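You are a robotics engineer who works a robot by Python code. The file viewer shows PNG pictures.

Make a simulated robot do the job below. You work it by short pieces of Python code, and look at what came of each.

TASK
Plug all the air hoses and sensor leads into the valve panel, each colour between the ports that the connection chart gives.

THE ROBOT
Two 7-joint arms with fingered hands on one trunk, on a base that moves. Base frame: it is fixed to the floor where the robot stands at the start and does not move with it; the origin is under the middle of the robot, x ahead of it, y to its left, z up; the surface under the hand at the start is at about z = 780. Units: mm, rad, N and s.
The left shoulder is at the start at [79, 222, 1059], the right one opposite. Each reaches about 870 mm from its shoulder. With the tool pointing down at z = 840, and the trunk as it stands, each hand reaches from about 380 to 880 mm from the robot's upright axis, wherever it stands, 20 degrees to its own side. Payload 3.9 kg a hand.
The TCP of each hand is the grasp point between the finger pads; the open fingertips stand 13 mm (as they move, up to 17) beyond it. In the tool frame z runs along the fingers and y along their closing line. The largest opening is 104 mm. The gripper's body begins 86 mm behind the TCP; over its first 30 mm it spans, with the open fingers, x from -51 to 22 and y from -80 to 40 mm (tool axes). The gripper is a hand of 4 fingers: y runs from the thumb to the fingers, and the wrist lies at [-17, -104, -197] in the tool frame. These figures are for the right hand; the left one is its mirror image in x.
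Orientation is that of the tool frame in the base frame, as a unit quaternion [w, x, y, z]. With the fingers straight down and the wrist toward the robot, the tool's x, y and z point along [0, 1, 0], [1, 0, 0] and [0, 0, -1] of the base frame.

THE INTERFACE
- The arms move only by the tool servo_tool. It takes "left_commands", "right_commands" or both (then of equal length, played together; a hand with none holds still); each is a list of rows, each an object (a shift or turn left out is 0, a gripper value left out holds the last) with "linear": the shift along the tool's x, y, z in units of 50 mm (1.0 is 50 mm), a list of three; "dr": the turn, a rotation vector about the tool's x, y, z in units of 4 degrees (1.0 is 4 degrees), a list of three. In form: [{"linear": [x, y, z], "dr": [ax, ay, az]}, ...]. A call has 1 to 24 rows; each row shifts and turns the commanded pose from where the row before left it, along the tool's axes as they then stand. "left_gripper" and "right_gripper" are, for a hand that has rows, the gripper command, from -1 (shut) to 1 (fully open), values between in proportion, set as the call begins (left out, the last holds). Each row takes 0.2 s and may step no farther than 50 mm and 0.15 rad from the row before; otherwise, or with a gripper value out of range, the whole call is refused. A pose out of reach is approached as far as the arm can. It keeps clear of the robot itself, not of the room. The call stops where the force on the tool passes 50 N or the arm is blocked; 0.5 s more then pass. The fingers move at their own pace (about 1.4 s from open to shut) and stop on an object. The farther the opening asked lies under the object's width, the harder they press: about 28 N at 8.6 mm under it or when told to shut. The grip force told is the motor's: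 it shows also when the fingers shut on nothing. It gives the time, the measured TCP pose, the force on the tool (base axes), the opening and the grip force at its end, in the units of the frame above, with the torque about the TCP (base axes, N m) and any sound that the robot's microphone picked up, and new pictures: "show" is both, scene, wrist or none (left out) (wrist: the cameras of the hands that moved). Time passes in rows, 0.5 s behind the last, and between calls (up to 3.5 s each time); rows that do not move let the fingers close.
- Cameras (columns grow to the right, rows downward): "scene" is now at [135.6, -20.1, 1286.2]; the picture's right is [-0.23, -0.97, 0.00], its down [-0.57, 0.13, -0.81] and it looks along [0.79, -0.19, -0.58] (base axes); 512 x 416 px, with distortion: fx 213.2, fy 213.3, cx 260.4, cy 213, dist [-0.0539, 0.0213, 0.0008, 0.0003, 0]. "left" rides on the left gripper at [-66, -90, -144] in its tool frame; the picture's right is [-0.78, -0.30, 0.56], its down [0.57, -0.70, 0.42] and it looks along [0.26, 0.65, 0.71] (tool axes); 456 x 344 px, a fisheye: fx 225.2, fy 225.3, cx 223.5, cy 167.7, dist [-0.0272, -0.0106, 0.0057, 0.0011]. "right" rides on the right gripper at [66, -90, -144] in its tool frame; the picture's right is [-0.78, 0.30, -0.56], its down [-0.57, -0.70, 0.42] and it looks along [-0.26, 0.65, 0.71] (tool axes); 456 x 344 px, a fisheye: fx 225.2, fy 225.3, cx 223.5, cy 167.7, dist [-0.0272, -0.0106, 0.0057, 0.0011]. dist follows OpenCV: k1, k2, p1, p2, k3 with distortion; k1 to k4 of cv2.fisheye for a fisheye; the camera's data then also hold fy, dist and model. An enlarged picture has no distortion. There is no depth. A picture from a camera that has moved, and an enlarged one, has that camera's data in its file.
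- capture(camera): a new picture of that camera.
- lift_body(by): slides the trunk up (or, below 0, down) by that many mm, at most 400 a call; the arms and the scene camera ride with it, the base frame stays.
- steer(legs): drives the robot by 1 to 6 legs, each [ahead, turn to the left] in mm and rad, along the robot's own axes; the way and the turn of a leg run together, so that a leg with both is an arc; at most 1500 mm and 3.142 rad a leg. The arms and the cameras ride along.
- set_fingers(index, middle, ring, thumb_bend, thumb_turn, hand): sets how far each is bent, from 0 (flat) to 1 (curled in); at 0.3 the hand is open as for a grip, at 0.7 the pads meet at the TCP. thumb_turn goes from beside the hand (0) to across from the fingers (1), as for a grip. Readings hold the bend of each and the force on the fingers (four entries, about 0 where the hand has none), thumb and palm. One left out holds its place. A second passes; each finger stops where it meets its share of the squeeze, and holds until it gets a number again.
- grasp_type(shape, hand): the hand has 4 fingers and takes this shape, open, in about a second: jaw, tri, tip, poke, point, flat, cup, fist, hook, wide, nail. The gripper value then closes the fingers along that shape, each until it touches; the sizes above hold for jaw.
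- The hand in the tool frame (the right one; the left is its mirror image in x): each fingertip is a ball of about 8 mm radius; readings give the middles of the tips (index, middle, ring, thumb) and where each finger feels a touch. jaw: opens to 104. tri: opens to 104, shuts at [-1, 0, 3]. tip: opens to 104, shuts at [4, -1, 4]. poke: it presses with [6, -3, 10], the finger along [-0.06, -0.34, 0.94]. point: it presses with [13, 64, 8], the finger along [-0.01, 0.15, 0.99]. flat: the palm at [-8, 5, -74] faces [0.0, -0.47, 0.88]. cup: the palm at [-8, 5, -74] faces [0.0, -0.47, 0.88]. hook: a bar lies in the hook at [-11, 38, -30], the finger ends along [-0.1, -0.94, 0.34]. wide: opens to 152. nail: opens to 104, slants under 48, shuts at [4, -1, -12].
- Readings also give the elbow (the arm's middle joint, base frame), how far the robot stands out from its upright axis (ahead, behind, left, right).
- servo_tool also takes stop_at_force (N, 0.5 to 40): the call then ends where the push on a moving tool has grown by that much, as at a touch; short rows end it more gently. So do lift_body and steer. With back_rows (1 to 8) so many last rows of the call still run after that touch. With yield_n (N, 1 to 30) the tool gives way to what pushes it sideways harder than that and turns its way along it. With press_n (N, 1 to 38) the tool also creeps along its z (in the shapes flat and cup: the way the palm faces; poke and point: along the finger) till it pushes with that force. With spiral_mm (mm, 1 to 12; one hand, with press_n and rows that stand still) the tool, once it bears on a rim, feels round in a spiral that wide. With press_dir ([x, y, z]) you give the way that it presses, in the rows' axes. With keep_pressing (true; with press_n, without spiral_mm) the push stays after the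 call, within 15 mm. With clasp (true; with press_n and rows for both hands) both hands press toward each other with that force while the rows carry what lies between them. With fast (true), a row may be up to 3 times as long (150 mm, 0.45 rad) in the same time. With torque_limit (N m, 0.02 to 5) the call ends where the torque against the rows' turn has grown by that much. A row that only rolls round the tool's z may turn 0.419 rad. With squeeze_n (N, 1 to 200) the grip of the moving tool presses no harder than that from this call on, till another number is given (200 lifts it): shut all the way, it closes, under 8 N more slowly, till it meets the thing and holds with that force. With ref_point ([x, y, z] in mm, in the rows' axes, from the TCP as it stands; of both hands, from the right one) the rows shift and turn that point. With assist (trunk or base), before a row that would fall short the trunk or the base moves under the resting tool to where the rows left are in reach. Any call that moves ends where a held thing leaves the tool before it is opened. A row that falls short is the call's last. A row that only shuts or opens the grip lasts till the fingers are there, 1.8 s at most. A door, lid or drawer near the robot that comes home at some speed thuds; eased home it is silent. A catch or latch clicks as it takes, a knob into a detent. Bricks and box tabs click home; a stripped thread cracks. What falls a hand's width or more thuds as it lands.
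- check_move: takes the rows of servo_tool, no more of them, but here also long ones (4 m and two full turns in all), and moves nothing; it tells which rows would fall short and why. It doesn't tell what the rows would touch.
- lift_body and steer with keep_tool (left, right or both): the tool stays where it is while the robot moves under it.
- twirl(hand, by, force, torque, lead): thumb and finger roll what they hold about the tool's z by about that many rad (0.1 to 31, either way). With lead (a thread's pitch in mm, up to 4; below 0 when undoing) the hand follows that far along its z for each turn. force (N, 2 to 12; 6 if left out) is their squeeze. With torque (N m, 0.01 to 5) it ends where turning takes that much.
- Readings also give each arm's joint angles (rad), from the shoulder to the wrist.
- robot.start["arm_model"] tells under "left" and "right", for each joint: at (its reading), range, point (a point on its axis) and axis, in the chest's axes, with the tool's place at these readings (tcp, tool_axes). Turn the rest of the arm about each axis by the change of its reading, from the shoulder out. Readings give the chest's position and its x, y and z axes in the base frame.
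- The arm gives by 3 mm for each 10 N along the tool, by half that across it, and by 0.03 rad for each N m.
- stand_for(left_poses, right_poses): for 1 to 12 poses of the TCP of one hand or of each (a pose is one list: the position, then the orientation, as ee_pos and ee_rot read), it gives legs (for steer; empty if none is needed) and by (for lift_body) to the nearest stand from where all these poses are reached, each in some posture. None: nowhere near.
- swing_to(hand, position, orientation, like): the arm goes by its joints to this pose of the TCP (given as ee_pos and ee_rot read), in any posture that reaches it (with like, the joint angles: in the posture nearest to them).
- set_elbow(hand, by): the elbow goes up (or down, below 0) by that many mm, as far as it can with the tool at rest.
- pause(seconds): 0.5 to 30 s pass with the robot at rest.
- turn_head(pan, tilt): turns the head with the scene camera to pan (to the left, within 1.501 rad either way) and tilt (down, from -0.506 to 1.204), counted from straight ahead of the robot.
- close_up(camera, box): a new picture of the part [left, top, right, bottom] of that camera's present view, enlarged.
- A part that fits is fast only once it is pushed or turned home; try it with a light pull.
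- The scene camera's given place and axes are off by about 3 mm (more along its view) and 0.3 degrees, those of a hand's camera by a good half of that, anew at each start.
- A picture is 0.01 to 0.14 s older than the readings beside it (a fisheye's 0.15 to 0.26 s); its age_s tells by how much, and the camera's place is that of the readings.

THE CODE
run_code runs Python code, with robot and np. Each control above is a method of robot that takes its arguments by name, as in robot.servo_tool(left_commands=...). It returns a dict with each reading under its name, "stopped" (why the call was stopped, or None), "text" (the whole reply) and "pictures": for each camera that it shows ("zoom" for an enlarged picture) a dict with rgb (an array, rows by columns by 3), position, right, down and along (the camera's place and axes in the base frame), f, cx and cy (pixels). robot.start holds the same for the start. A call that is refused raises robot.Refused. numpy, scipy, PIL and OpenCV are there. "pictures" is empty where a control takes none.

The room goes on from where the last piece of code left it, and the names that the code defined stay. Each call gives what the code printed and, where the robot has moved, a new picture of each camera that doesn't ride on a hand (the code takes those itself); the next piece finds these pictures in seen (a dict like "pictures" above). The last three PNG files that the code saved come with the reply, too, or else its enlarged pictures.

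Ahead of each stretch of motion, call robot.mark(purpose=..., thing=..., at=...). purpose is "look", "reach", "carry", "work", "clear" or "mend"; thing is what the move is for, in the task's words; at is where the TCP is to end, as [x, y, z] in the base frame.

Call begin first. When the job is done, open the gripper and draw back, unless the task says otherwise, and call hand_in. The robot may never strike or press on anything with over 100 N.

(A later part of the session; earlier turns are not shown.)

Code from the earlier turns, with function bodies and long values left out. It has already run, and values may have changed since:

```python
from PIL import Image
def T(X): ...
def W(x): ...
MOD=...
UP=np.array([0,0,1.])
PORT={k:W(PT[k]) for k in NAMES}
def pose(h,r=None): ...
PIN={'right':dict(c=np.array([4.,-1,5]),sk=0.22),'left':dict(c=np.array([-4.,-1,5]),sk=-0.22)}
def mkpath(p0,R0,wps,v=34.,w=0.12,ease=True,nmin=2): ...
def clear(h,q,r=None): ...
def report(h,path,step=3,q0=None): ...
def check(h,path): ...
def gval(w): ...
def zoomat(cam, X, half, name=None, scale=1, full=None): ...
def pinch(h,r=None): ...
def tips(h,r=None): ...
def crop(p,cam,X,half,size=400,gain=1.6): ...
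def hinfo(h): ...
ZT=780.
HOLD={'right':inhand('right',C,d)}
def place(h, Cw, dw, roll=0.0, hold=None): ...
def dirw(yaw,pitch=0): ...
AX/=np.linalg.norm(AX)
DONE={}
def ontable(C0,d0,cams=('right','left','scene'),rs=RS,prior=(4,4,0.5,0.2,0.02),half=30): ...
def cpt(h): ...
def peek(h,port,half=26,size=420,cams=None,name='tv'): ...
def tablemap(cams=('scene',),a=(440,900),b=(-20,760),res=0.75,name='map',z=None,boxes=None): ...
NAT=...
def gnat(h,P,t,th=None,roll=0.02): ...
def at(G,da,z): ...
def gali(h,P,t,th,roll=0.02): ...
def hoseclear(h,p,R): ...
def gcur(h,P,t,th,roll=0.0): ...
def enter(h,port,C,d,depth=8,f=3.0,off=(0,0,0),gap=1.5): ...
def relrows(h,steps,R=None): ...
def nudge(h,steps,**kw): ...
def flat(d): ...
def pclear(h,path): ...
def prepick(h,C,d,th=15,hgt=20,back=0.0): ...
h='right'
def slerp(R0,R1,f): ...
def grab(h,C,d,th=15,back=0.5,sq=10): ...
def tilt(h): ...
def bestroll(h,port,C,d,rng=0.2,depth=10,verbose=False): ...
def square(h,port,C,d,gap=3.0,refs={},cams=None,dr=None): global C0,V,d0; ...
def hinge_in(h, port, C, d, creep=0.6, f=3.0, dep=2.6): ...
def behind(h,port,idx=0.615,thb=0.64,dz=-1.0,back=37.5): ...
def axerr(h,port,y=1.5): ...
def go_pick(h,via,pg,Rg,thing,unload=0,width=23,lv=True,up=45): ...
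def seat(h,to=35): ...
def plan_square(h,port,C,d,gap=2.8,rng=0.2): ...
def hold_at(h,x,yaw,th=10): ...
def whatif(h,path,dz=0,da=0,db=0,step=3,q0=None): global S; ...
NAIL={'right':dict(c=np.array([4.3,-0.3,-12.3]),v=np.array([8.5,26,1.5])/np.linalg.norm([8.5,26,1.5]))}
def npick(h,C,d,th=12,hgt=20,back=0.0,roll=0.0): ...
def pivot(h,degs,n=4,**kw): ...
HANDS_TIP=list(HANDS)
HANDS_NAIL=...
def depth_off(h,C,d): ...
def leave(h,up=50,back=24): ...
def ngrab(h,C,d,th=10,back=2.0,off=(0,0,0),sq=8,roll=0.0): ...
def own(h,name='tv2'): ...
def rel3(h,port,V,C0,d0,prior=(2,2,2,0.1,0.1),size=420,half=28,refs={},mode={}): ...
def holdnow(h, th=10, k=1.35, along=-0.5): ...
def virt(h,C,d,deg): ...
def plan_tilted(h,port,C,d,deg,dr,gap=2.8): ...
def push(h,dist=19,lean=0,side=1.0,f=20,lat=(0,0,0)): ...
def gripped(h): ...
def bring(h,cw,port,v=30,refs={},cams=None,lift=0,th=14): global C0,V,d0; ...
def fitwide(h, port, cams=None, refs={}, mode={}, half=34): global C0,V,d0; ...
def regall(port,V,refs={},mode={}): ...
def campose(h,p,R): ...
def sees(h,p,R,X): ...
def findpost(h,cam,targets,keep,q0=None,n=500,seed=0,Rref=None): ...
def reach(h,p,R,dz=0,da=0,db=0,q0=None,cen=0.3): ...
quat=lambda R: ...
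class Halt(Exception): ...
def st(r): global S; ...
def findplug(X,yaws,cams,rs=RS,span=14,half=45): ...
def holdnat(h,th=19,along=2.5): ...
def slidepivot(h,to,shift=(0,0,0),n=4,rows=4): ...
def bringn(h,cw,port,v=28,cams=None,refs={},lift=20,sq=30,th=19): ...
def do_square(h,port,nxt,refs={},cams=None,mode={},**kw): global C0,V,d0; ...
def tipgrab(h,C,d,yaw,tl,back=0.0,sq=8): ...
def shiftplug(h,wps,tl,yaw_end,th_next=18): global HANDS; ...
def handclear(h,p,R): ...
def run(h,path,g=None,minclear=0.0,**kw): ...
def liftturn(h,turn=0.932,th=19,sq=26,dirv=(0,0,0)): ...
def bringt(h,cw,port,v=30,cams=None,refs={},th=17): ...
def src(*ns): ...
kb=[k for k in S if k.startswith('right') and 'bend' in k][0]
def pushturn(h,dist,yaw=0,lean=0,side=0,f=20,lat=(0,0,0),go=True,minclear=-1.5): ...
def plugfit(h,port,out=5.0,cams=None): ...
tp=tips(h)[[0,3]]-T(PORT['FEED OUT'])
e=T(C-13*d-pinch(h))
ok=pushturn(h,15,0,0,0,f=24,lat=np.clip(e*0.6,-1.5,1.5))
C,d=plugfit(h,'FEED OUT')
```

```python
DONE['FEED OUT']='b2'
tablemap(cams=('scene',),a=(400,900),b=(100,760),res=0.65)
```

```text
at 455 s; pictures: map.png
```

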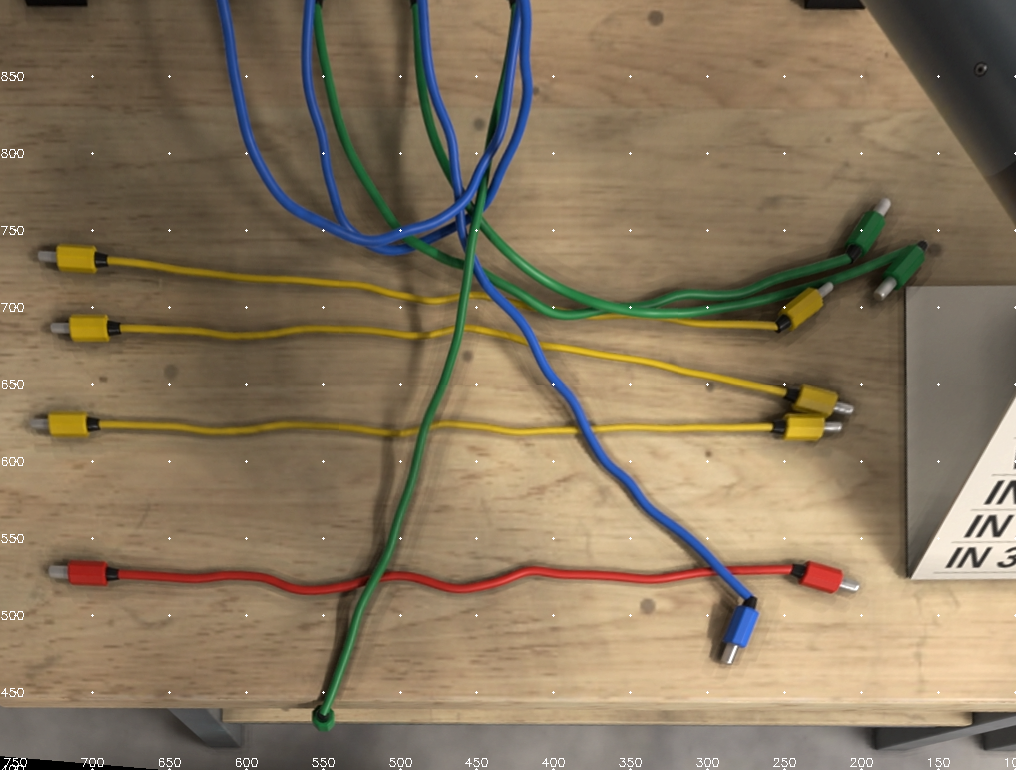

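```python
def mkhold(h,th,sk,c=(3.7,-1.8,-12.3),along=2.5):
    sg=1 if h=='right' else -1;t=np.radians(th);s=np.radians(sk)
    dl=np.array([np.cos(t)*np.cos(s),np.cos(t)*np.sin(s),np.sin(t)]);cc=np.array(c)+along*dl
    HOLD[h]=(cc*[sg,1,1],dl*[sg,1,1]);PIN[h]['sk']=-s*sg
def survey(h,port,plugged,holds=((19,-21),(8,-21),(17,3),(6,3)),rng=np.arange(-0.3,1.45,0.15)):
    global DONE
    D0=dict(DONE);H0=HOLD.get(h);sk0=PIN[h].get('sk');sg=1 if h=='right' else -1
    try:
        for k in plugged: DONE[k]='x'
        for th,sk in holds:
            mkhold(h,th,sk);o=[]
            for ro in rng:
                c=handclear(h,*place(h,PORT[port]-AX*13,AX,sg*ro));o.append('%.2f:%d'%(ro,c[0]))
            print(h,port,th,sk,' '.join(o))
    finally:
        DONE.clear();DONE.update(D0);HOLD[h]=H0;PIN[h]['sk']=sk0
HANDS=HANDS_NAIL
survey('right','FEED SENSOR',['FEED IN','GATE IN','GATE OUT'])
survey('left','FEED SENSOR',['FEED IN','GATE IN','GATE OUT'])
survey('right','FEED SENSOR',['FEED IN','GATE OUT'])
survey('right','FEED SENSOR',['GATE IN','GATE OUT'])
survey('right','CLAMP SENSOR',['FEED IN'])
survey('right','IN 1',['GATE IN'])
survey('right','IN 2',['GATE IN','IN 1'])
survey('right','IN 3',['GATE IN','IN 1','IN 2','GATE OUT'])
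survey('right','GATE OUT',['GATE IN','IN 1','IN 2'])
survey('right','GATE SENSOR',['GATE IN','GATE OUT'])
survey('right','FEED IN',['GATE IN'])
```

```text
right FEED SENSOR 19 -21 -0.30:-10 -0.15:-18 0.00:-17 0.15:-8 0.30:-4 0.45:2 0.60:10 0.75:12 0.90:7 1.05:1 1.20:0 1.35:-5
right FEED SENSOR 8 -21 -0.30:-17 -0.15:-18 0.00:-17 0.15:-8 0.30:-4 0.45:1 0.60:9 0.75:7 0.90:-2 1.05:-13 1.20:-17 1.35:-17
right FEED SENSOR 17 3 -0.30:-6 -0.15:-12 0.00:-12 0.15:-11 0.30:-6 0.45:-1 0.60:5 0.75:10 0.90:3 1.05:0 1.20:0 1.35:3
right FEED SENSOR 6 3 -0.30:-9 -0.15:-18 0.00:-18 0.15:-10 0.30:-7 0.45:-1 0.60:6 0.75:1 0.90:-8 1.05:-13 1.20:-13 1.35:-9
left FEED SENSOR 19 -21 -0.30:3 -0.15:3 0.00:-4 0.15:-8 0.30:-8 0.45:-3 0.60:-9 0.75:-12 0.90:-12 1.05:-12 1.20:-9 1.35:-18
left FEED SENSOR 8 -21 -0.30:-17 -0.15:-5 0.00:-4 0.15:-11 0.30:-11 0.45:-9 0.60:-18 0.75:-25 0.90:-27 1.05:-24 1.20:-17 1.35:-18
left FEED SENSOR 17 3 -0.30:7 -0.15:6 0.00:-2 0.15:-10 0.30:-12 0.45:-7 0.60:-12 0.75:-13 0.90:-13 1.05:-11 1.20:-5 1.35:-12
left FEED SENSOR 6 3 -0.30:6 -0.15:5 0.00:-2 0.15:-10 0.30:-13 0.45:-15 0.60:-23 0.75:-27 0.90:-26 1.05:-20 1.20:-10 1.35:-16
right FEED SENSOR 19 -21 -0.30:-10 -0.15:-18 0.00:-17 0.15:-8 0.30:-4 0.45:2 0.60:10 0.75:12 0.90:12 1.05:10 1.20:6 1.35:12
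right FEED SENSOR 8 -21 -0.30:-17 -0.15:-18 0.00:-17 0.15:-8 0.30:-4 0.45:1 0.60:9 0.75:9 0.90:0 1.05:-13 1.20:-17 1.35:-17
right FEED SENSOR 17 3 -0.30:-6 -0.15:-12 0.00:-12 0.15:-11 0.30:-6 0.45:-1 0.60:5 0.75:12 0.90:12 1.05:12 1.20:12 1.35:12
right FEED SENSOR 6 3 -0.30:-9 -0.15:-18 0.00:-18 0.15:-10 0.30:-7 0.45:-1 0.60:6 0.75:11 0.90:11 1.05:9 1.20:9 1.35:4
right FEED SENSOR 19 -21 -0.30:4 -0.15:3 0.00:0 0.15:0 0.30:1 0.45:6 0.60:12 0.75:12 0.90:7 1.05:1 1.20:0 1.35:-5
right FEED SENSOR 8 -21 -0.30:-17 -0.15:-8 0.00:-8 0.15:-5 0.30:-3 0.45:2 0.60:9 0.75:7 0.90:-2 1.05:-13 1.20:-17 1.35:-17
right FEED SENSOR 17 3 -0.30:12 -0.15:12 0.00:12 0.15:12 0.30:12 0.45:12 0.60:12 0.75:10 0.90:3 1.05:0 1.20:0 1.35:3
right FEED SENSOR 6 3 -0.30:9 -0.15:9 0.00:9 0.15:9 0.30:10 0.45:11 0.60:11 0.75:1 0.90:-8 1.05:-13 1.20:-13 1.35:-9
right CLAMP SENSOR 19 -21 -0.30:4 -0.15:3 0.00:0 0.15:0 0.30:1 0.45:6 0.60:12 0.75:12 0.90:7 1.05:1 1.20:0 1.35:-5
right CLAMP SENSOR 8 -21 -0.30:-17 -0.15:-8 0.00:-8 0.15:-5 0.30:-3 0.45:2 0.60:9 0.75:7 0.90:-2 1.05:-13 1.20:-17 1.35:-17
right CLAMP SENSOR 17 3 -0.30:12 -0.15:12 0.00:12 0.15:12 0.30:12 0.45:12 0.60:12 0.75:10 0.90:3 1.05:0 1.20:0 1.35:3
right CLAMP SENSOR 6 3 -0.30:9 -0.15:9 0.00:9 0.15:9 0.30:10 0.45:11 0.60:11 0.75:1 0.90:-8 1.05:-13 1.20:-13 1.35:-9
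right IN 1 19 -21 -0.30:-18 -0.15:-17 0.00:-17 0.15:-8 0.30:11 0.45:-13 0.60:-17 0.75:-16 0.90:-17 1.05:-6 1.20:11 1.35:11
right IN 1 8 -21 -0.30:-37 -0.15:-18 0.00:-17 0.15:-17 0.30:-17 0.45:-17 0.60:-17 0.75:-17 0.90:-17 1.05:-17 1.20:-17 1.35:-17
right IN 1 17 3 -0.30:-1 -0.15:-3 0.00:-3 0.15:-11 0.30:-3 0.45:5 0.60:1 0.75:-3 0.90:-2 1.05:-17 1.20:-2 1.35:10
right IN 1 6 3 -0.30:-20 -0.15:-17 0.00:-17 0.15:-17 0.30:-17 0.45:1 0.60:-2 0.75:-17 0.90:-17 1.05:-17 1.20:-15 1.35:1
right IN 2 19 -21 -0.30:-15 -0.15:0 0.00:7 0.15:-17 0.30:-17 0.45:-12 0.60:-16 0.75:4 0.90:11 1.05:11 1.20:11 1.35:11
right IN 2 8 -21 -0.30:-17 -0.15:-17 0.00:-17 0.15:-17 0.30:-17 0.45:-17 0.60:-17 0.75:-17 0.90:-17 1.05:-17 1.20:-17 1.35:-17
right IN 2 17 3 -0.30:-6 -0.15:-5 0.00:-3 0.15:8 0.30:0 0.45:-3 0.60:-1 0.75:-3 0.90:4 1.05:8 1.20:8 1.35:10
right IN 2 6 3 -0.30:-4 -0.15:-8 0.00:-9 0.15:8 0.30:-7 0.45:-17 0.60:-13 0.75:-14 0.90:-5 1.05:-1 1.20:-1 1.35:1
right IN 3 19 -21 -0.30:-17 -0.15:-19 0.00:-17 0.15:-16 0.30:-12 0.45:10 0.60:12 0.75:12 0.90:12 1.05:12 1.20:12 1.35:12
right IN 3 8 -21 -0.30:-30 -0.15:-36 0.00:-22 0.15:-17 0.30:-17 0.45:-17 0.60:-17 0.75:-17 0.90:-17 1.05:-17 1.20:-17 1.35:-17
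right IN 3 17 3 -0.30:-6 -0.15:0 0.00:-3 0.15:-3 0.30:-1 0.45:-1 0.60:8 0.75:12 0.90:12 1.05:12 1.20:12 1.35:12
right IN 3 6 3 -0.30:-21 -0.15:-22 0.00:-16 0.15:-17 0.30:-11 0.45:-14 0.60:0 0.75:11 0.90:11 1.05:11 1.20:11 1.35:11
right GATE OUT 19 -21 -0.30:6 -0.15:-1 0.00:-5 0.15:-7 0.30:-4 0.45:-6 0.60:-3 0.75:0 0.90:5 1.05:10 1.20:5 1.35:3
right GATE OUT 8 -21 -0.30:-17 -0.15:-17 0.00:-20 0.15:-22 0.30:-17 0.45:-17 0.60:-17 0.75:-17 0.90:-17 1.05:-17 1.20:-17 1.35:-17
right GATE OUT 17 3 -0.30:-9 -0.15:-4 0.00:-7 0.15:-6 0.30:-1 0.45:5 0.60:4 0.75:2 0.90:5 1.05:12 1.20:12 1.35:12
right GATE OUT 6 3 -0.30:-17 -0.15:-17 0.00:-22 0.15:-20 0.30:-12 0.45:-7 0.60:-3 0.75:0 0.90:4 1.05:7 1.20:11 1.35:9
right GATE SENSOR 19 -21 -0.30:-10 -0.15:-18 0.00:-17 0.15:-8 0.30:-4 0.45:2 0.60:10 0.75:12 0.90:12 1.05:12 1.20:12 1.35:12
right GATE SENSOR 8 -21 -0.30:-17 -0.15:-18 0.00:-17 0.15:-8 0.30:-4 0.45:1 0.60:9 0.75:9 0.90:0 1.05:-13 1.20:-17 1.35:-17
right GATE SENSOR 17 3 -0.30:-6 -0.15:-12 0.00:-12 0.15:-11 0.30:-6 0.45:-1 0.60:5 0.75:12 0.90:12 1.05:12 1.20:12 1.35:12
right GATE SENSOR 6 3 -0.30:-9 -0.15:-18 0.00:-18 0.15:-10 0.30:-7 0.45:-1 0.60:6 0.75:11 0.90:11 1.05:11 1.20:11 1.35:11
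right FEED IN 19 -21 -0.30:12 -0.15:12 0.00:12 0.15:12 0.30:12 0.45:11 0.60:12 0.75:12 0.90:12 1.05:12 1.20:12 1.35:12
right FEED IN 8 -21 -0.30:11 -0.15:11 0.00:11 0.15:11 0.30:10 0.45:9 0.60:10 0.75:11 0.90:11 1.05:11 1.20:11 1.35:1
right FEED IN 17 3 -0.30:12 -0.15:12 0.00:12 0.15:12 0.30:12 0.45:12 0.60:12 0.75:12 0.90:12 1.05:12 1.20:12 1.35:12
right FEED IN 6 3 -0.30:11 -0.15:11 0.00:11 0.15:11 0.30:11 0.45:11 0.60:11 0.75:11 0.90:11 1.05:11 1.20:11 1.35:9
at 455 s; pictures: none, as the robot has not moved
```

```python
CA,dA=findplug(W([752,197,ZT+7.5]),[-30,-40],('scene',),span=8)
CB,dB=findplug(W([726,171,ZT+7.5]),[137,150],('scene',),span=8)
CY,dY=findplug(W([702,237,ZT+7.5]),[-42,-55],('scene',),rs=3.0,span=8)
tablemap(cams=('scene',),a=(590,800),b=(120,470),res=0.3)
print(HANDS_TIP)
```

```text
plug [746.3 199.4 787.3] yaw -33.4 pitch 0.3 [0.6]
plug [727.5 172.5 787.5] yaw 139.6 pitch 1.5 [0.7]
plug [698.9 240.6 787.4] yaw -52.6 pitch -0.6 [0.9]
[((11, 33, -22), 10), ((12, 28, -65), 13), ((-33, 28, -27), 10), ((-31, 0, -27), 10), ((-11, 30, -19), 10), ((-38, 22, -68), 13), ((-13, -5, -95), 36), ((5, -28, -20), 11), ((2, -45, -45), 14), ((0, -50, -70), 18), ((-17, -60, -140), 42), ((68, -95, -150), 17), ((-36, 26, -48), 10), ((-11, 28, -45), 10), ((12, 32, -45), 10)]
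at 455 s; pictures: tv.png, map.png
```

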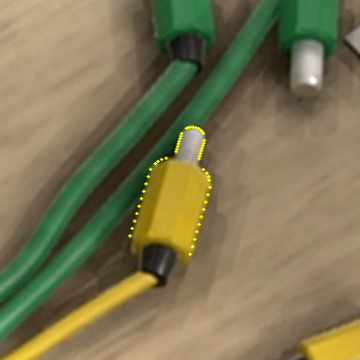

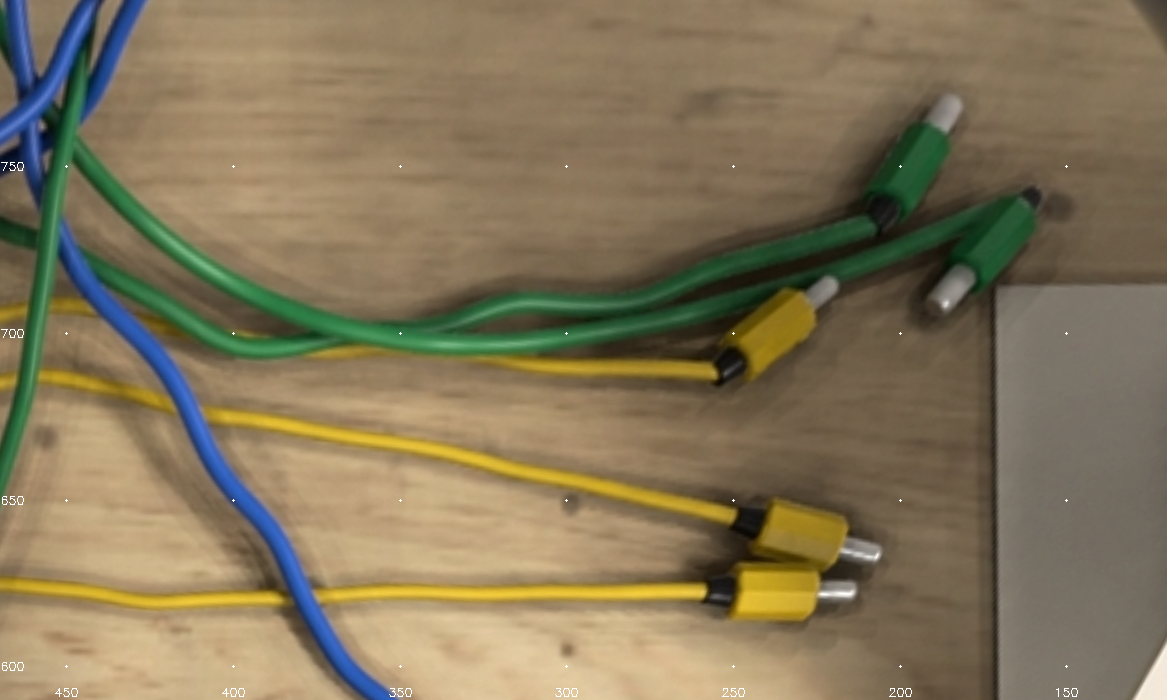

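```python
print(NAT,NAIL)
P=CA.copy();P[2]=ZT+11+24
pg,Rg=gnat(h,P,dirw(-28),np.radians(12))
p0,R0=pose(h)
via=[(W([775,330,935]),slerp(R0,Rg,0.55))]
HANDS=HANDS_TIP
pa=mkpath(p0,R0,leave(h,45)+via+[(pg,Rg)])
f=report(h,pa);print(pclear(h,pa));print(check(h,pa))
```

```text
{'right': {'c': array([ 4.1, -0.8,  2.8]), 'v': array([0.3, 1. , 0. ])}, 'left': {'c': array([-4.1, -0.8,  2.8]), 'v': array([-0.3,  1. ,  0. ])}} {'right': {'c': array([  4.3,  -0.3, -12.3]), 'v': array([0.3, 0.9, 0.1])}, 'left': {'c': array([ -4.3,  -0.3, -12.3]), 'v': array([-0.3,  0.9,  0.1])}}
0 [830. 444. 976.] [ 0.64  0.61 -0.68  1.67  0.87 -1.35  2.31] e0.0 {'chart': (123, 'fore'), 'table': 170, 'panel': 20, 'elb': array([ 453.,  175., 1119.])}
3 [791. 397. 991.] [ 0.53  0.75 -0.61  1.88  0.89 -1.44  2.37] e0.0 {'chart': (129, 'fore'), 'table': 188, 'panel': 57, 'elb': array([ 418.,  136., 1122.])}
6 [782. 361. 963.] [ 0.58  0.72 -0.71  1.84  0.76 -1.66  2.65] e0.0 {'chart': (125, 'hand'), 'table': 169, 'panel': 53, 'elb': array([ 432.,  146., 1124.])}
9 [772. 317. 924.] [ 0.63  0.66 -0.8   1.69  0.69 -1.85  2.86] e0.0 {'chart': (111, 'hand'), 'table': 139, 'panel': 42, 'elb': array([ 446.,  164., 1122.])}
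12 [755. 254. 867.] [ 0.64  0.62 -0.88  1.46  0.64 -1.9   2.97] e0.0 {'chart': (90, 'hand'), 'table': 89, 'panel': 36, 'elb': array([ 449.,  176., 1115.])}
15 [742. 202. 817.] [ 0.65  0.55 -0.93  1.18  0.61 -1.86  3.  ] e0.2 {'chart': (74, 'fore'), 'table': 42, 'panel': 32, 'elb': array([ 454.,  196., 1107.])}
min chart (74, 'fore') table 42 panel 20 maxerr 0.2
((24.0, 'FEED OUT/7'), 0)
every row is in reach
at 455 s; pictures: scene
```

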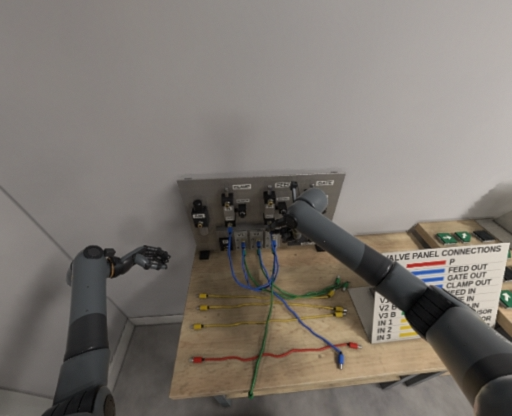

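```python
q=np.array(S[h+'_joint angles']);qf=q.copy();qf[4]-=np.pi;qf[5]*=-1;qf[6]-=np.pi
HANDS=HANDS_NAIL
def tryp(name,p,R,q0):
    qq,e,lim=reach(h,p,R,q0=q0);c=clear(h,qq);print(name,np.round(qq,2).tolist(),'e%.1f'%e,'lim %.2f'%lim.min(),c['chart'],c['elb']);return qq
for nm,x,y in (('gA',(746,199),-33),('y1R',(699,241),-52),('y2R',(640,232),-107),('y3R',(622,237),-90),('y3R2',(575,250),-90),('redR',(524,222),-100),('redR2',(690,470),-124),('y1L',(731,710),90),('y3L',(624,716),90),('redL',(527,702),90),('gB',(720,300),-100),('b3',(488,272),165-360)):
    for th in (12,25):
        q0=qf.copy();q0[6]=np.clip(-0.6-np.radians(y),-2.9,2.9)
        tryp('%s th%d'%(nm,th),*npick(h,W([x[0],x[1],ZT+7.5]),dirw(y),th=th,hgt=0),q0)
H0=HOLD[h];sk0=PIN[h]['sk']
for port,ro in (('FEED IN',0.9),('GATE IN',0.9),('IN 1',1.25),('IN 2',1.1),('IN 3',0.9),('GATE OUT',1.05),('FEED SENSOR',0.65),('CLAMP SENSOR',0.65),('GATE SENSOR',0.75),('CLAMP IN',0.8),('AIR',0.8),('P',0.3)):
    for th,sk in ((17,-21),(12,3)):
        mkhold(h,th,sk);tryp('%s sk%d'%(port,sk),*place(h,PORT[port]-AX*13,AX,ro),qf)
HOLD[h]=H0;PIN[h]['sk']=sk0
```

```text
gA th12 [1.07, 0.46, -1.7, 0.46, -1.74, 1.47, -0.31] e0.0 lim 0.43 (46, 'fore') [ 527.  247. 1175.]
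gA th25 [1.1, 0.53, -1.79, 0.71, -1.84, 1.38, 0.02] e0.0 lim 0.62 (52, 'fore') [ 528.  228. 1188.]
y1R th12 [1.06, 0.5, -1.69, 0.6, -1.58, 1.56, 0.04] e0.0 lim 0.45 (48, 'fore') [ 524.  235. 1175.]
y1R th25 [1.09, 0.5, -1.76, 0.73, -1.68, 1.51, 0.31] e0.0 lim 0.50 (66, 'fore') [ 527.  236. 1182.]
y2R th12 [0.88, 0.72, -1.49, 0.7, -1.21, 1.51, 0.67] e0.0 lim 0.50 (-38, 'fore') [ 483.  166. 1164.]
y2R th25 [0.93, 0.61, -1.56, 0.6, -1.32, 1.57, 0.82] e0.0 lim 0.43 (-13, 'fore') [ 499.  199. 1159.]
y3R th12 [0.92, 0.76, -1.58, 0.87, -1.32, 1.5, 0.57] e0.0 lim 0.50 (-20, 'fore') [ 486.  160. 1176.]
y3R th25 [0.97, 0.67, -1.65, 0.84, -1.42, 1.53, 0.77] e0.0 lim 0.48 (9, 'fore') [ 501.  184. 1175.]
y3R2 th12 [0.88, 0.87, -1.58, 1.13, -1.35, 1.43, 0.7] e0.0 lim 0.57 (-15, 'fore') [ 467.  132. 1184.]
y3R2 th25 [0.95, 0.78, -1.67, 1.1, -1.44, 1.47, 0.91] e0.0 lim 0.54 (17, 'fore') [ 487.  156. 1183.]
redR th12 [0.74, 1.05, -1.49, 1.3, -1.35, 1.36, 0.8] e0.0 lim 0.65 (-36, 'fore') [ 422.   89. 1191.]
redR th25 [0.83, 0.96, -1.59, 1.27, -1.44, 1.41, 1.03] e0.0 lim 0.60 (-14, 'fore') [ 449.  111. 1188.]
redR2 th12 [1.0, 0.06, -1.43, 0.07, -1.11, 1.47, 0.95] e0.0 lim 0.03 (151, 'fore') [ 509.  357. 1138.]
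redR2 th25 [1.07, -0.03, -2.57, 0.03, 0.08, 1.57, 1.1] e116.4 lim 0.00 (176, 'fore') [ 502.  365. 1130.]
y1L th12 [1.27, -0.24, -1.88, 0.6, -2.28, 0.88, -1.16] e0.0 lim 0.16 (290, 'fore') [ 503.  449. 1184.]
y1L th25 [1.27, -0.09, -1.88, 0.8, -2.41, 0.72, -0.91] e0.0 lim 0.31 (254, 'fore') [ 523.  413. 1188.]
y3L th12 [1.35, -0.21, -1.96, 1.02, -2.35, 1.09, -0.8] e0.0 lim 0.19 (291, 'fore') [ 514.  446. 1203.]
y3L th25 [1.33, -0.09, -1.96, 1.18, -2.54, 0.97, -0.55] e0.0 lim 0.31 (260, 'fore') [ 529.  415. 1202.]
redL th12 [1.39, -0.25, -2.02, 1.28, -2.38, 1.26, -0.54] e0.0 lim 0.15 (305, 'fore') [ 510.  458. 1209.]
redL th25 [1.37, -0.16, -2.04, 1.43, -2.58, 1.17, -0.29] e0.0 lim 0.25 (279, 'fore') [ 523.  433. 1207.]
gB th12 [1.13, 0.36, -2.3, 0.33, -0.44, 1.52, 0.48] e34.1 lim 0.26 (50, 'fore') [ 530.  269. 1171.]
gB th25 [1.02, 0.16, 0.06, 0.03, -2.86, 1.71, 0.58] e94.4 lim 0.00 (89, 'fore') [ 535.  306. 1174.]
b3 th12 [0.12, 1.39, -1.19, 1.75, -0.72, 0.37, 1.51] e0.0 lim 0.77 (47, 'hand') [ 282.   32. 1218.]
b3 th25 [0.24, 1.32, -1.23, 1.6, -0.81, 0.62, 1.76] e0.0 lim 0.91 (19, 'hand') [ 305.   39. 1204.]
FEED IN sk-21 [1.39, 0.78, -1.39, 1.03, -1.23, 1.26, -0.68] e0.0 lim 0.74 (205, 'fore') [ 541.  191. 1302.]
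FEED IN sk3 [1.38, 0.85, -1.38, 1.18, -1.4, 1.13, -0.93] e0.0 lim 0.88 (206, 'fore') [ 531.  173. 1308.]
GATE IN sk-21 [1.29, 1.01, -1.34, 1.01, -1.18, 1.33, -0.95] e0.0 lim 0.67 (159, 'hand') [ 502.  130. 1302.]
GATE IN sk3 [1.24, 1.1, -1.29, 1.16, -1.33, 1.17, -1.23] e0.0 lim 0.84 (156, 'hand') [ 484.  110. 1302.]
IN 1 sk-21 [0.95, 0.52, -1.22, 0.31, -0.91, 1.21, -1.52] e0.0 lim 0.27 (-10, 'fore') [ 512.  224. 1162.]
IN 1 sk3 [0.83, 0.66, -1.07, 0.62, -1.1, 0.96, -1.77] e0.0 lim 0.59 (-35, 'fore') [ 485.  179. 1154.]
IN 2 sk-21 [0.97, 0.6, -1.23, 0.34, -1.03, 1.21, -1.49] e0.0 lim 0.30 (-1, 'fore') [ 511.  203. 1175.]
IN 2 sk3 [0.86, 0.74, -1.12, 0.64, -1.18, 0.97, -1.74] e0.0 lim 0.60 (-14, 'fore') [ 484.  161. 1172.]
IN 3 sk-21 [1.0, 0.68, -1.27, 0.38, -1.19, 1.19, -1.42] e0.0 lim 0.35 (20, 'fore') [ 510.  185. 1191.]
IN 3 sk3 [0.91, 0.82, -1.21, 0.66, -1.3, 0.96, -1.67] e0.0 lim 0.63 (11, 'fore') [ 485.  146. 1193.]
GATE OUT sk-21 [1.06, 0.88, -1.24, 0.83, -1.13, 1.22, -1.15] e0.0 lim 0.79 (84, 'fore') [ 499.  142. 1234.]
GATE OUT sk3 [0.99, 0.97, -1.18, 1.0, -1.26, 1.03, -1.43] e0.0 lim 0.97 (78, 'fore') [ 480.  120. 1233.]
FEED SENSOR sk-21 [1.41, 0.75, -1.49, 0.99, -1.4, 1.3, -0.65] e0.0 lim 0.71 (196, 'fore') [ 544.  198. 1302.]
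FEED SENSOR sk3 [1.41, 0.83, -1.5, 1.15, -1.56, 1.17, -0.9] e0.0 lim 0.83 (197, 'fore') [ 536.  180. 1310.]
CLAMP SENSOR sk-21 [1.5, 0.38, -1.52, 0.73, -1.38, 1.32, -0.52] e0.0 lim 0.69 (239, 'fore') [ 569.  307. 1294.]
CLAMP SENSOR sk3 [1.52, 0.46, -1.56, 0.91, -1.53, 1.2, -0.75] e0.0 lim 0.81 (242, 'fore') [ 568.  287. 1307.]
GATE SENSOR sk-21 [1.25, 1.0, -1.38, 0.95, -1.31, 1.31, -0.99] e0.0 lim 0.70 (129, 'hand') [ 501.  130. 1291.]
GATE SENSOR sk3 [1.21, 1.09, -1.34, 1.11, -1.44, 1.14, -1.27] e0.0 lim 0.87 (132, 'hand') [ 483.  110. 1293.]
CLAMP IN sk-21 [1.54, 0.36, -1.46, 0.72, -1.28, 1.3, -0.52] e0.0 lim 0.68 (254, 'fore') [ 569.  317. 1307.]
CLAMP IN sk3 [1.56, 0.44, -1.49, 0.9, -1.43, 1.18, -0.75] e0.0 lim 0.83 (255, 'fore') [ 569.  296. 1319.]
AIR sk-21 [1.52, -0.19, -2.13, 0.03, -0.58, 1.24, -0.7] e25.6 lim 0.00 (309, 'fore') [ 525.  452. 1240.]
AIR sk3 [1.5, -0.18, -1.44, 0.1, -1.46, 1.12, -0.97] e0.0 lim 0.07 (319, 'fore') [ 527.  455. 1254.]
P sk-21 [1.16, -0.28, -0.03, 0.33, -2.86, 1.5, -0.55] e285.4 lim 0.00 (282, 'fore') [ 515.  439. 1196.]
P sk3 [1.13, -0.26, -0.29, 0.35, -2.86, 1.4, -0.86] e228.0 lim 0.00 (278, 'fore') [ 512.  437. 1187.]
at 455 s; pictures: none, as the robot has not moved
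```

```python
HANDS=HANDS_TIP
robot.mark(purpose='clear',thing='blue hose seated in FEED OUT',at=(pose(h)[0]-AX*48).tolist())
nudge(h,[(-3,0,0)])
st(robot.grasp_type(shape='tip',hand=h));hinfo(h)
pg,Rg=gnat(h,P,dirw(-24),np.radians(13))
robot.mark(purpose='reach',thing='green hose, free plug',at=pg.tolist())
p0,R0=pose(h)
pa=mkpath(p0,R0,leave(h,45)+[(W([775,330,935]),slerp(R0,Rg,0.55)),(pg,Rg)])
run(h,pa[:3]+pa[3:],g=gval(22),squeeze_n=8);hinfo(h)
C,d=ontable(CA,dA,cams=('right','scene'))
print(tips(h)[[0,3]],S[h+'_joint angles'])
```

```text
moved [4.9 1.8 2.3] cpt [849.2 445.7 981. ] []
t 455.2 w 11.6 gf 8.1 ff [6.7, 0.0, 0.0, 0.0, 8.7, 0.0] F [3.6 0.4 2.4] tips [7.8, 13.7, 5.0] [12.9, -12.1, 2.6] touch [[9.5, 9.6, 6.8], None, None, [11.7, -6.1, 1.7]]
t 456.1 w 90.4 gf 0.1 ff [0.0, 0.1, 0.0, 0.0, 0.0, 0.0] F [-0.7 -0.3 -0.4] tips [12.5, 56.9, 3.2] [1.1, -56.1, 2.3] touch None
t 459.8 right at [744.2 202.  814.7] err [ 1.9  0.4 -2.1] rot 0.006 F [-0.1 -0.1  0. ] w 19.3 gf 0.1
t 459.8 w 19.3 gf 0.1 ff [0.1, 0.0, 0.1, 0.1, 0.0, 0.0] F [-0.1 -0.1  0. ] tips [7.7, 17.5, 5.2] [0.1, -20.5, 2.8] touch None
plug [748.4 194.  787.3] yaw -33.3 pitch 0.1 [0.6 0. ] ['right', 'scene']
[[739.7 183.2 810.5]
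 [757.9 217.4 812.9]] [0.621, 0.569, -0.932, 1.225, 0.562, -1.827, 2.965]
at 460 s; pictures: scene, tv.png
```

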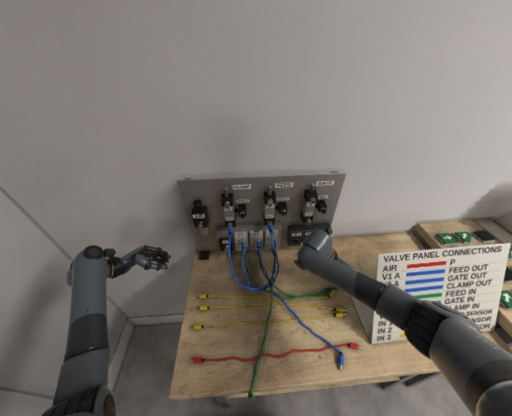

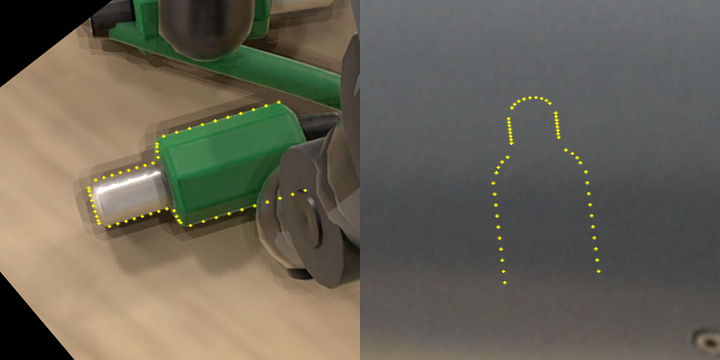

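```python
robot.mark(purpose='reach',thing='green hose, free plug',at=C.tolist())
ok=tipgrab(h,C,d,-25,13,back=-1.0);print(ok);own(h)
```

```text
t 461.0 right at [744.5 197.7 792.8] err [-0.7  2.  -0. ] rot 0.005 F [0.2 0.8 3.5] w 20.1 gf 0.1
t 461.6 w 22.1 gf 0.2 ff [1.3, 0.0, 0.1, 0.0, 0.0, 0.0] F [0.7 0.7 2.8] tips [7.6, 17.8, 3.6] [0.1, -20.5, 2.8] touch [[7.4, 32.8, -4.2], None, None, None]
 [739.1 179.4 790.2] [758.8 213.1 790.8] [array([727.7, 169.1, 797.3]), None, None, None] [731.  180.3 800.8]
t 463.5 w 11.2 gf 7.9 ff [7.0, 0.1, 0.0, 0.1, 10.1, 0.1] F [-0.   1.7  2.7] tips [7.1, 13.0, 3.4] [-0.3, -12.9, 3.6] touch [[7.2, 7.1, 4.5], None, None, [-1.4, -8.9, 4.7]]
 [741.9 182.  790. ] [753.6 206.2 789.4] [array([746.1, 186.2, 789.2]), None, None, array([750.4, 203.8, 787.9])] [745.5 205.9 786.6]
True
at 464 s; pictures: scene, tv2.png
```

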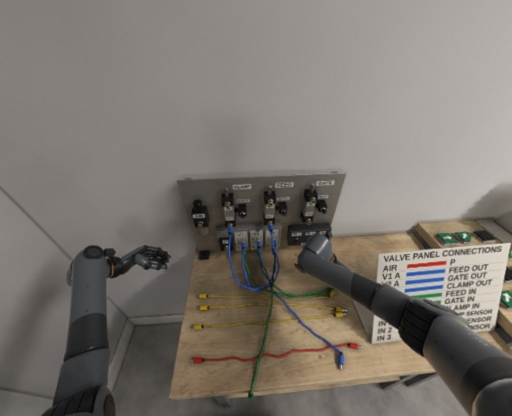

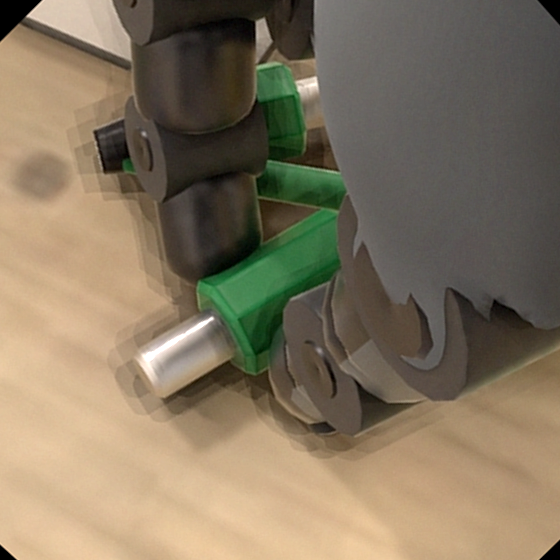

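```python
Xs=shiftplug(h,[((772,214,793),-15),((792,230,790.5),-8)],13,-8,th_next=14)
C,d=findplug(Xs,[-8,-25,10],('right',),span=16);hinfo(h)
```

```text
t 465.0 right at [787.  233.6 793.2] err [-0.5  2.6  0.9] rot 0.009 F [0.7 0.2 2.2] w 10.1 gf 6.3
t 465.0 w 10.1 gf 6.3 ff [5.1, 0.1, 0.1, 0.0, 7.1, 0.1] F [0.7 0.2 2.2] tips [7.1, 13.0, 3.4] [-0.5, -12.9, 2.7] touch [[7.5, 8.2, 3.6], None, None, [-1.1, -9.2, 5.4]]
t 467.1 right at [786.9 232.  811.5] err [-0.  -1.6 -3.7] rot 0.003 F [ 0.1 -1.   0.7] w 22.8 gf 0.0
t 469.6 right at [789.2 233.8 804.4] err [-0.1  1.2  1.9] rot 0.007 F [-0.1 -0.2  0.3] w 28.4 gf 3.2
plug [777.6 230.6 787.5] yaw 2.8 pitch 0.0 [0.6]
t 469.6 w 28.4 gf 3.2 ff [0.1, 0.1, 0.0, 0.1, 0.0, 0.0] F [-0.1 -0.2  0.3] tips [9.3, 19.1, -11.8] [-0.4, -23.3, -12.9] touch None
at 470 s; pictures: scene, tv.png
```

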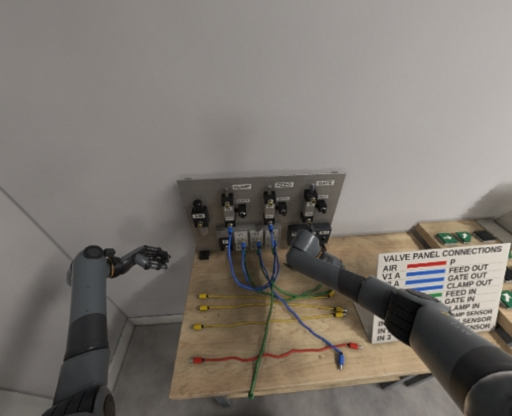

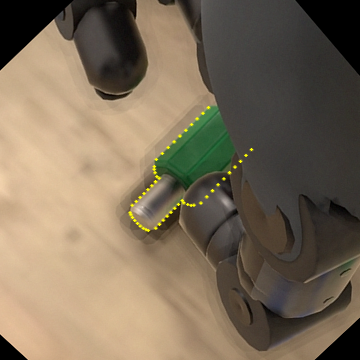

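```python
robot.mark(purpose='reach',thing='green hose plug, nail grip',at=C.tolist())
ngrab(h,C,d,th=13,back=3.0);print(gripped(h));own(h)
```

```text
t 471.0 right at [773.2 227.9 775.4] err [ 0.2 -2.9 -0.2] rot 0.008 F [0.8 0.3 3. ] w 24.5 gf 0.1
t 471.9 w 25.3 gf 0.0 ff [0.1, 0.0, 0.1, 0.0, 4.7, 0.1] F [ 1.1 -0.4  4. ] tips [9.3, 19.1, -11.8] [0.6, -20.8, -14.5] touch [None, None, None, [-4.0, -19.7, -5.6]]
 [776.4 208.3 787.9] [778.4 249.2 789. ] [None, None, None, array([775.6, 248.9, 779.3])] [766.  250.4 779. ]
t 473.8 w 9.8 gf 8.0 ff [7.7, 0.0, 0.0, 0.0, 9.9, 0.0] F [ 0.4 -0.4  5.5] tips [8.0, 9.7, -12.5] [1.3, -15.6, -13.8] touch [[6.1, 4.5, -12.0], None, None, [0.7, -11.5, -11.3]]
 [777.  218.  788.2] [777.4 244.2 788.3] [array([776.8, 223.5, 787.4]), None, None, array([776.2, 240.3, 785.7])] [773.1 234.6 775. ]
tips apart 26.2 z [788.2 788.3]
True
at 474 s; pictures: scene, tv2.png
```

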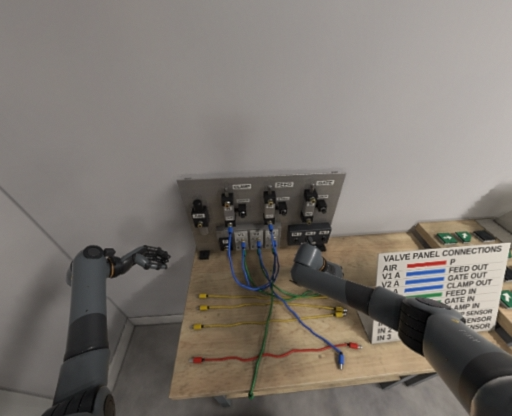

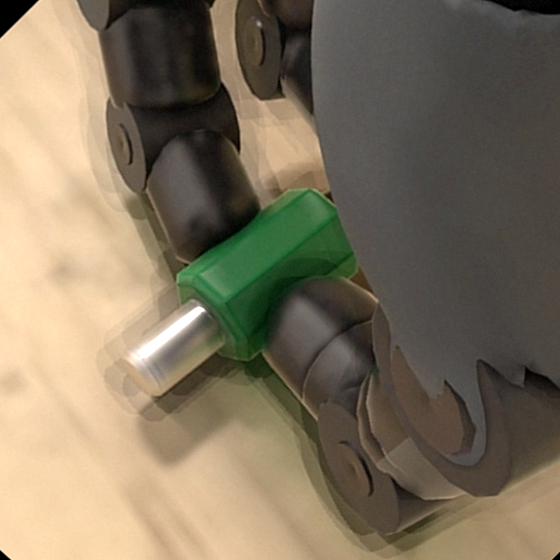

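```python
robot.mark(purpose='carry',thing='green hose plug to FEED IN',at=(PORT['FEED IN']-AX*42).tolist())
slidepivot(h,23,shift=(-2,6,0))
def dry(h,cw,lift=20,th=19,v=28,nat=True):
    p,R=pose(h)
    if nat: holdnat(h,th)
    w=[place(h,W(x),dirw(y),r_) for x,y,r_ in cw];pa=mkpath(p,R,([(p+UP*lift,R)] if lift else [])+w,v=v);report(h,pa,step=4);print(pclear(h,pa),check(h,pa))
cw=[((775,285,870),0,0.55),((800,390,1010),0,0.9),((838,450,1076),0,0.9)]
dry(h,cw)
```

```text
t 475.2 right at [773.9 233.8 776.1] err [-1.5 -1.   1.9] rot 0.008 F [ 0.2 -1.7  2.5] w 9.6 gf 8.3
t 475.2 w 9.6 gf 8.3 ff [8.1, 0.0, 0.0, 0.0, 8.9, 0.1] F [ 0.2 -1.7  2.5] tips [8.0, 9.7, -12.5] [0.0, -16.2, -14.1] touch [[6.4, 4.3, -12.2], None, None, [1.1, -9.6, -11.8]]
[773.7 222.9 790.1] [772.7 250.1 790.1] [766.8 241.3 781.7] tilt 22.6
0 [774. 234. 790.] [ 0.59  0.62 -1.14  1.31  0.31 -1.55  2.89] e0.0 {'chart': (91, 'fore'), 'table': 11, 'panel': 62, 'elb': array([ 435.,  179., 1101.])}
4 [773. 261. 834.] [ 0.53  0.73 -0.91  1.55  0.58 -1.53  2.79] e0.0 {'chart': (80, 'fore'), 'table': 51, 'panel': 53, 'elb': array([ 419.,  146., 1113.])}
8 [774. 310. 882.] [ 0.49  0.76 -0.68  1.67  0.9  -1.5   2.71] e0.0 {'chart': (77, 'fore'), 'table': 88, 'panel': 46, 'elb': array([ 409.,  136., 1116.])}
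12 [787. 369. 962.] [ 0.54  0.72 -0.55  1.75  1.08 -1.58  2.76] e0.0 {'chart': (108, 'fore'), 'table': 162, 'panel': 33, 'elb': array([ 426.,  145., 1121.])}
16 [ 813.  429. 1034.] [ 0.73  0.62 -0.55  1.71  1.13 -1.68  2.87] e0.0 {'chart': (138, 'fore'), 'table': 233, 'panel': 8, 'elb': array([ 473.,  176., 1141.])}
19 [ 836.  460. 1068.] [ 0.86  0.55 -0.57  1.61  1.15 -1.71  2.9 ] e0.0 {'chart': (142, 'fore'), 'table': 266, 'panel': -15, 'elb': array([ 503.,  203., 1161.])}
min chart (71, 'fore') table 11 panel -15 maxerr 0.0
((33.0, 'FEED IN/8'), 19) every row is in reach
at 475 s; pictures: scene
```

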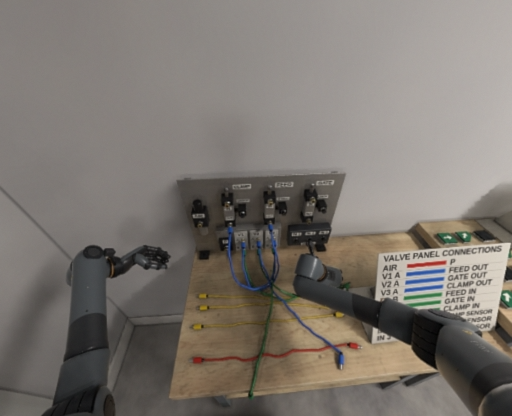

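```python
C,d=bringn(h,cw,'FEED IN')
nxt=plan_square(h,'FEED IN',C,d);print(check(h,[nxt]))
```

```text
t 479.6 right at [ 837.   461.1 1064. ] err [ 1.4  1.1 -3.7] rot 0.004 F [ 0.5 -0.7  0.5] w 8.8 gf 12.3
t 479.6 w 8.8 gf 12.3 ff [11.5, 0.1, 0.1, 0.0, 11.2, 0.0] F [ 0.5 -0.7  0.5] tips [8.4, 8.8, -13.2] [-0.9, -15.9, -13.0] touch [[5.4, 3.7, -12.8], None, None, [1.8, -9.8, -13.4]]
right cyl [ 3.5 -0.   0.1] 0.72 ring [-0.4 -2.  -1.2] 0.67 cyl
left cyl [-1.7 -0.6  0.9] 0.88 ring [-1.7 -0.6  1. ] 1.17 ring
axis [ 0.994 -0.061  0.094] hold [ -0.1  -0.4 -11.9] [ 0.898 -0.379  0.225] [0.6 0.7] tip-port [-23.6   0.1  -2.8]
plug centre from the pinch: along -4.4, outward 2.2
roll -0.0 (11.8, 'FEED IN/8') cam [ 919.4  367.1 1222.5]
every row is in reach
at 480 s; pictures: scene, tv.png
```

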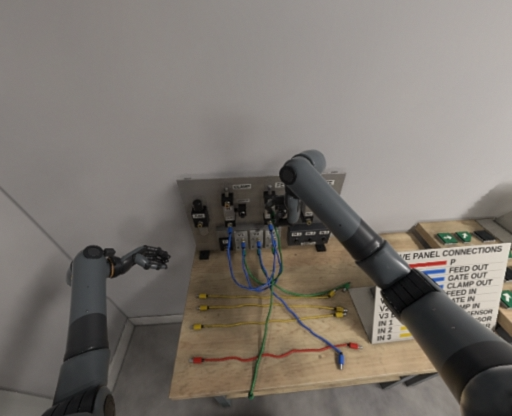

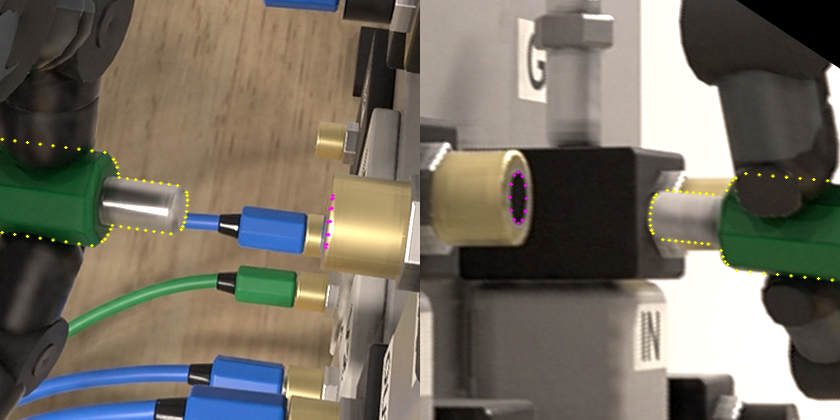

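```python
X=W([770,460,900])
a=crop(zoomat('left',X,230),'left',X,210,700,1.5)[0];b=crop(zoomat('scene',X,230),'scene',X,210,700,1.5)[0]
Image.fromarray(np.hstack([a,b])).save('tv2.png')
```

```text
at 480 s; pictures: tv2.png
```

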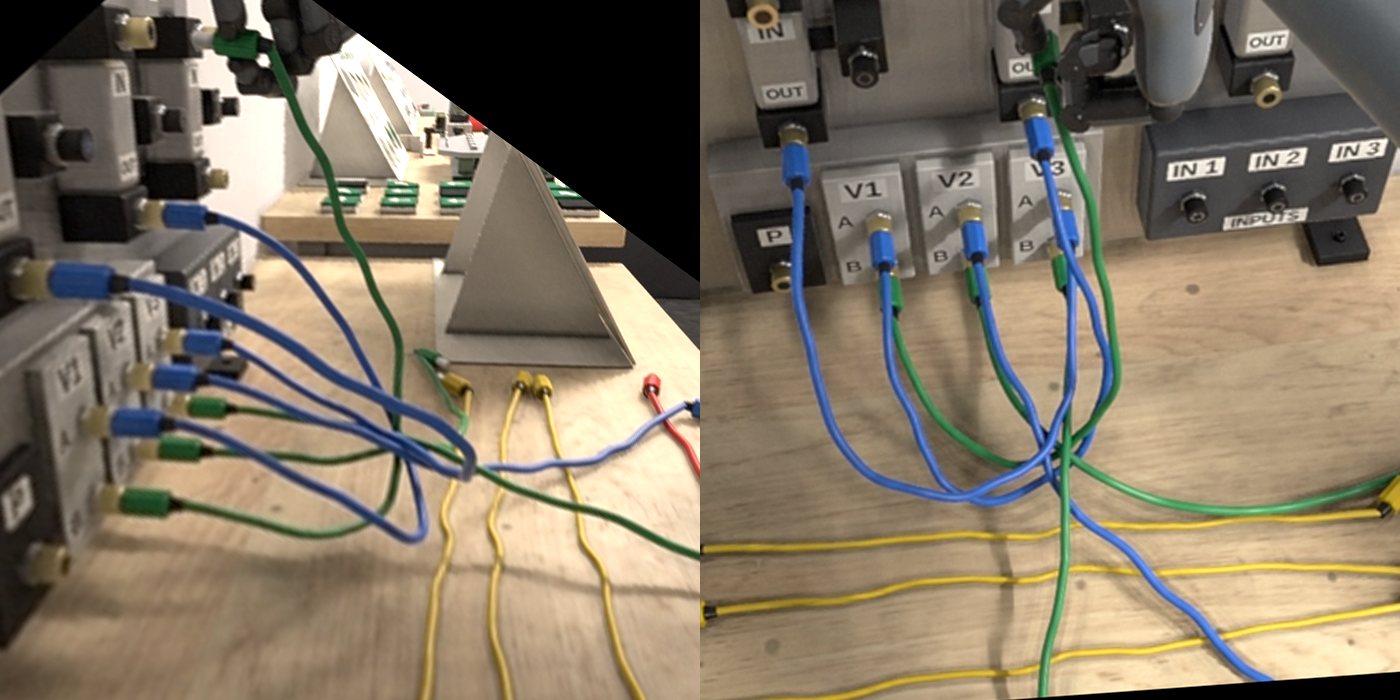

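```python
C,d=do_square(h,'FEED IN',nxt)
```

```text
t 481.1 right at [ 854.2  459.5 1069.9] err [-2.3 -0.3  1. ] rot 0.006 F [-0.5  0.2 -0.2] w 8.3 gf 12.5
t 481.1 w 8.3 gf 12.5 ff [11.4, 0.0, 0.0, 0.0, 11.2, 0.0] F [-0.5  0.2 -0.2] tips [8.3, 9.0, -11.8] [-0.9, -15.9, -13.0] touch [[5.7, 4.4, -11.4], None, None, [2.8, -10.4, -12.9]]
right cyl [ 1.9 -0.1 -0.5] 0.57 ring [-0.8 -0.3  0. ] 0.26 cyl
left cyl [-1.  -0.3  1. ] 0.84 ring [-1.3 -0.4  2.7] 0.56 cyl
axis [ 1.    -0.012  0.013] hold [  2.2  -1.  -10.4] [ 0.897 -0.385  0.216] [0.7 0.9] tip-port [-2.5 -0.   0.5]
plug centre from the pinch: along -1.8, outward 2.3
at 481 s; pictures: scene, tv.png
```

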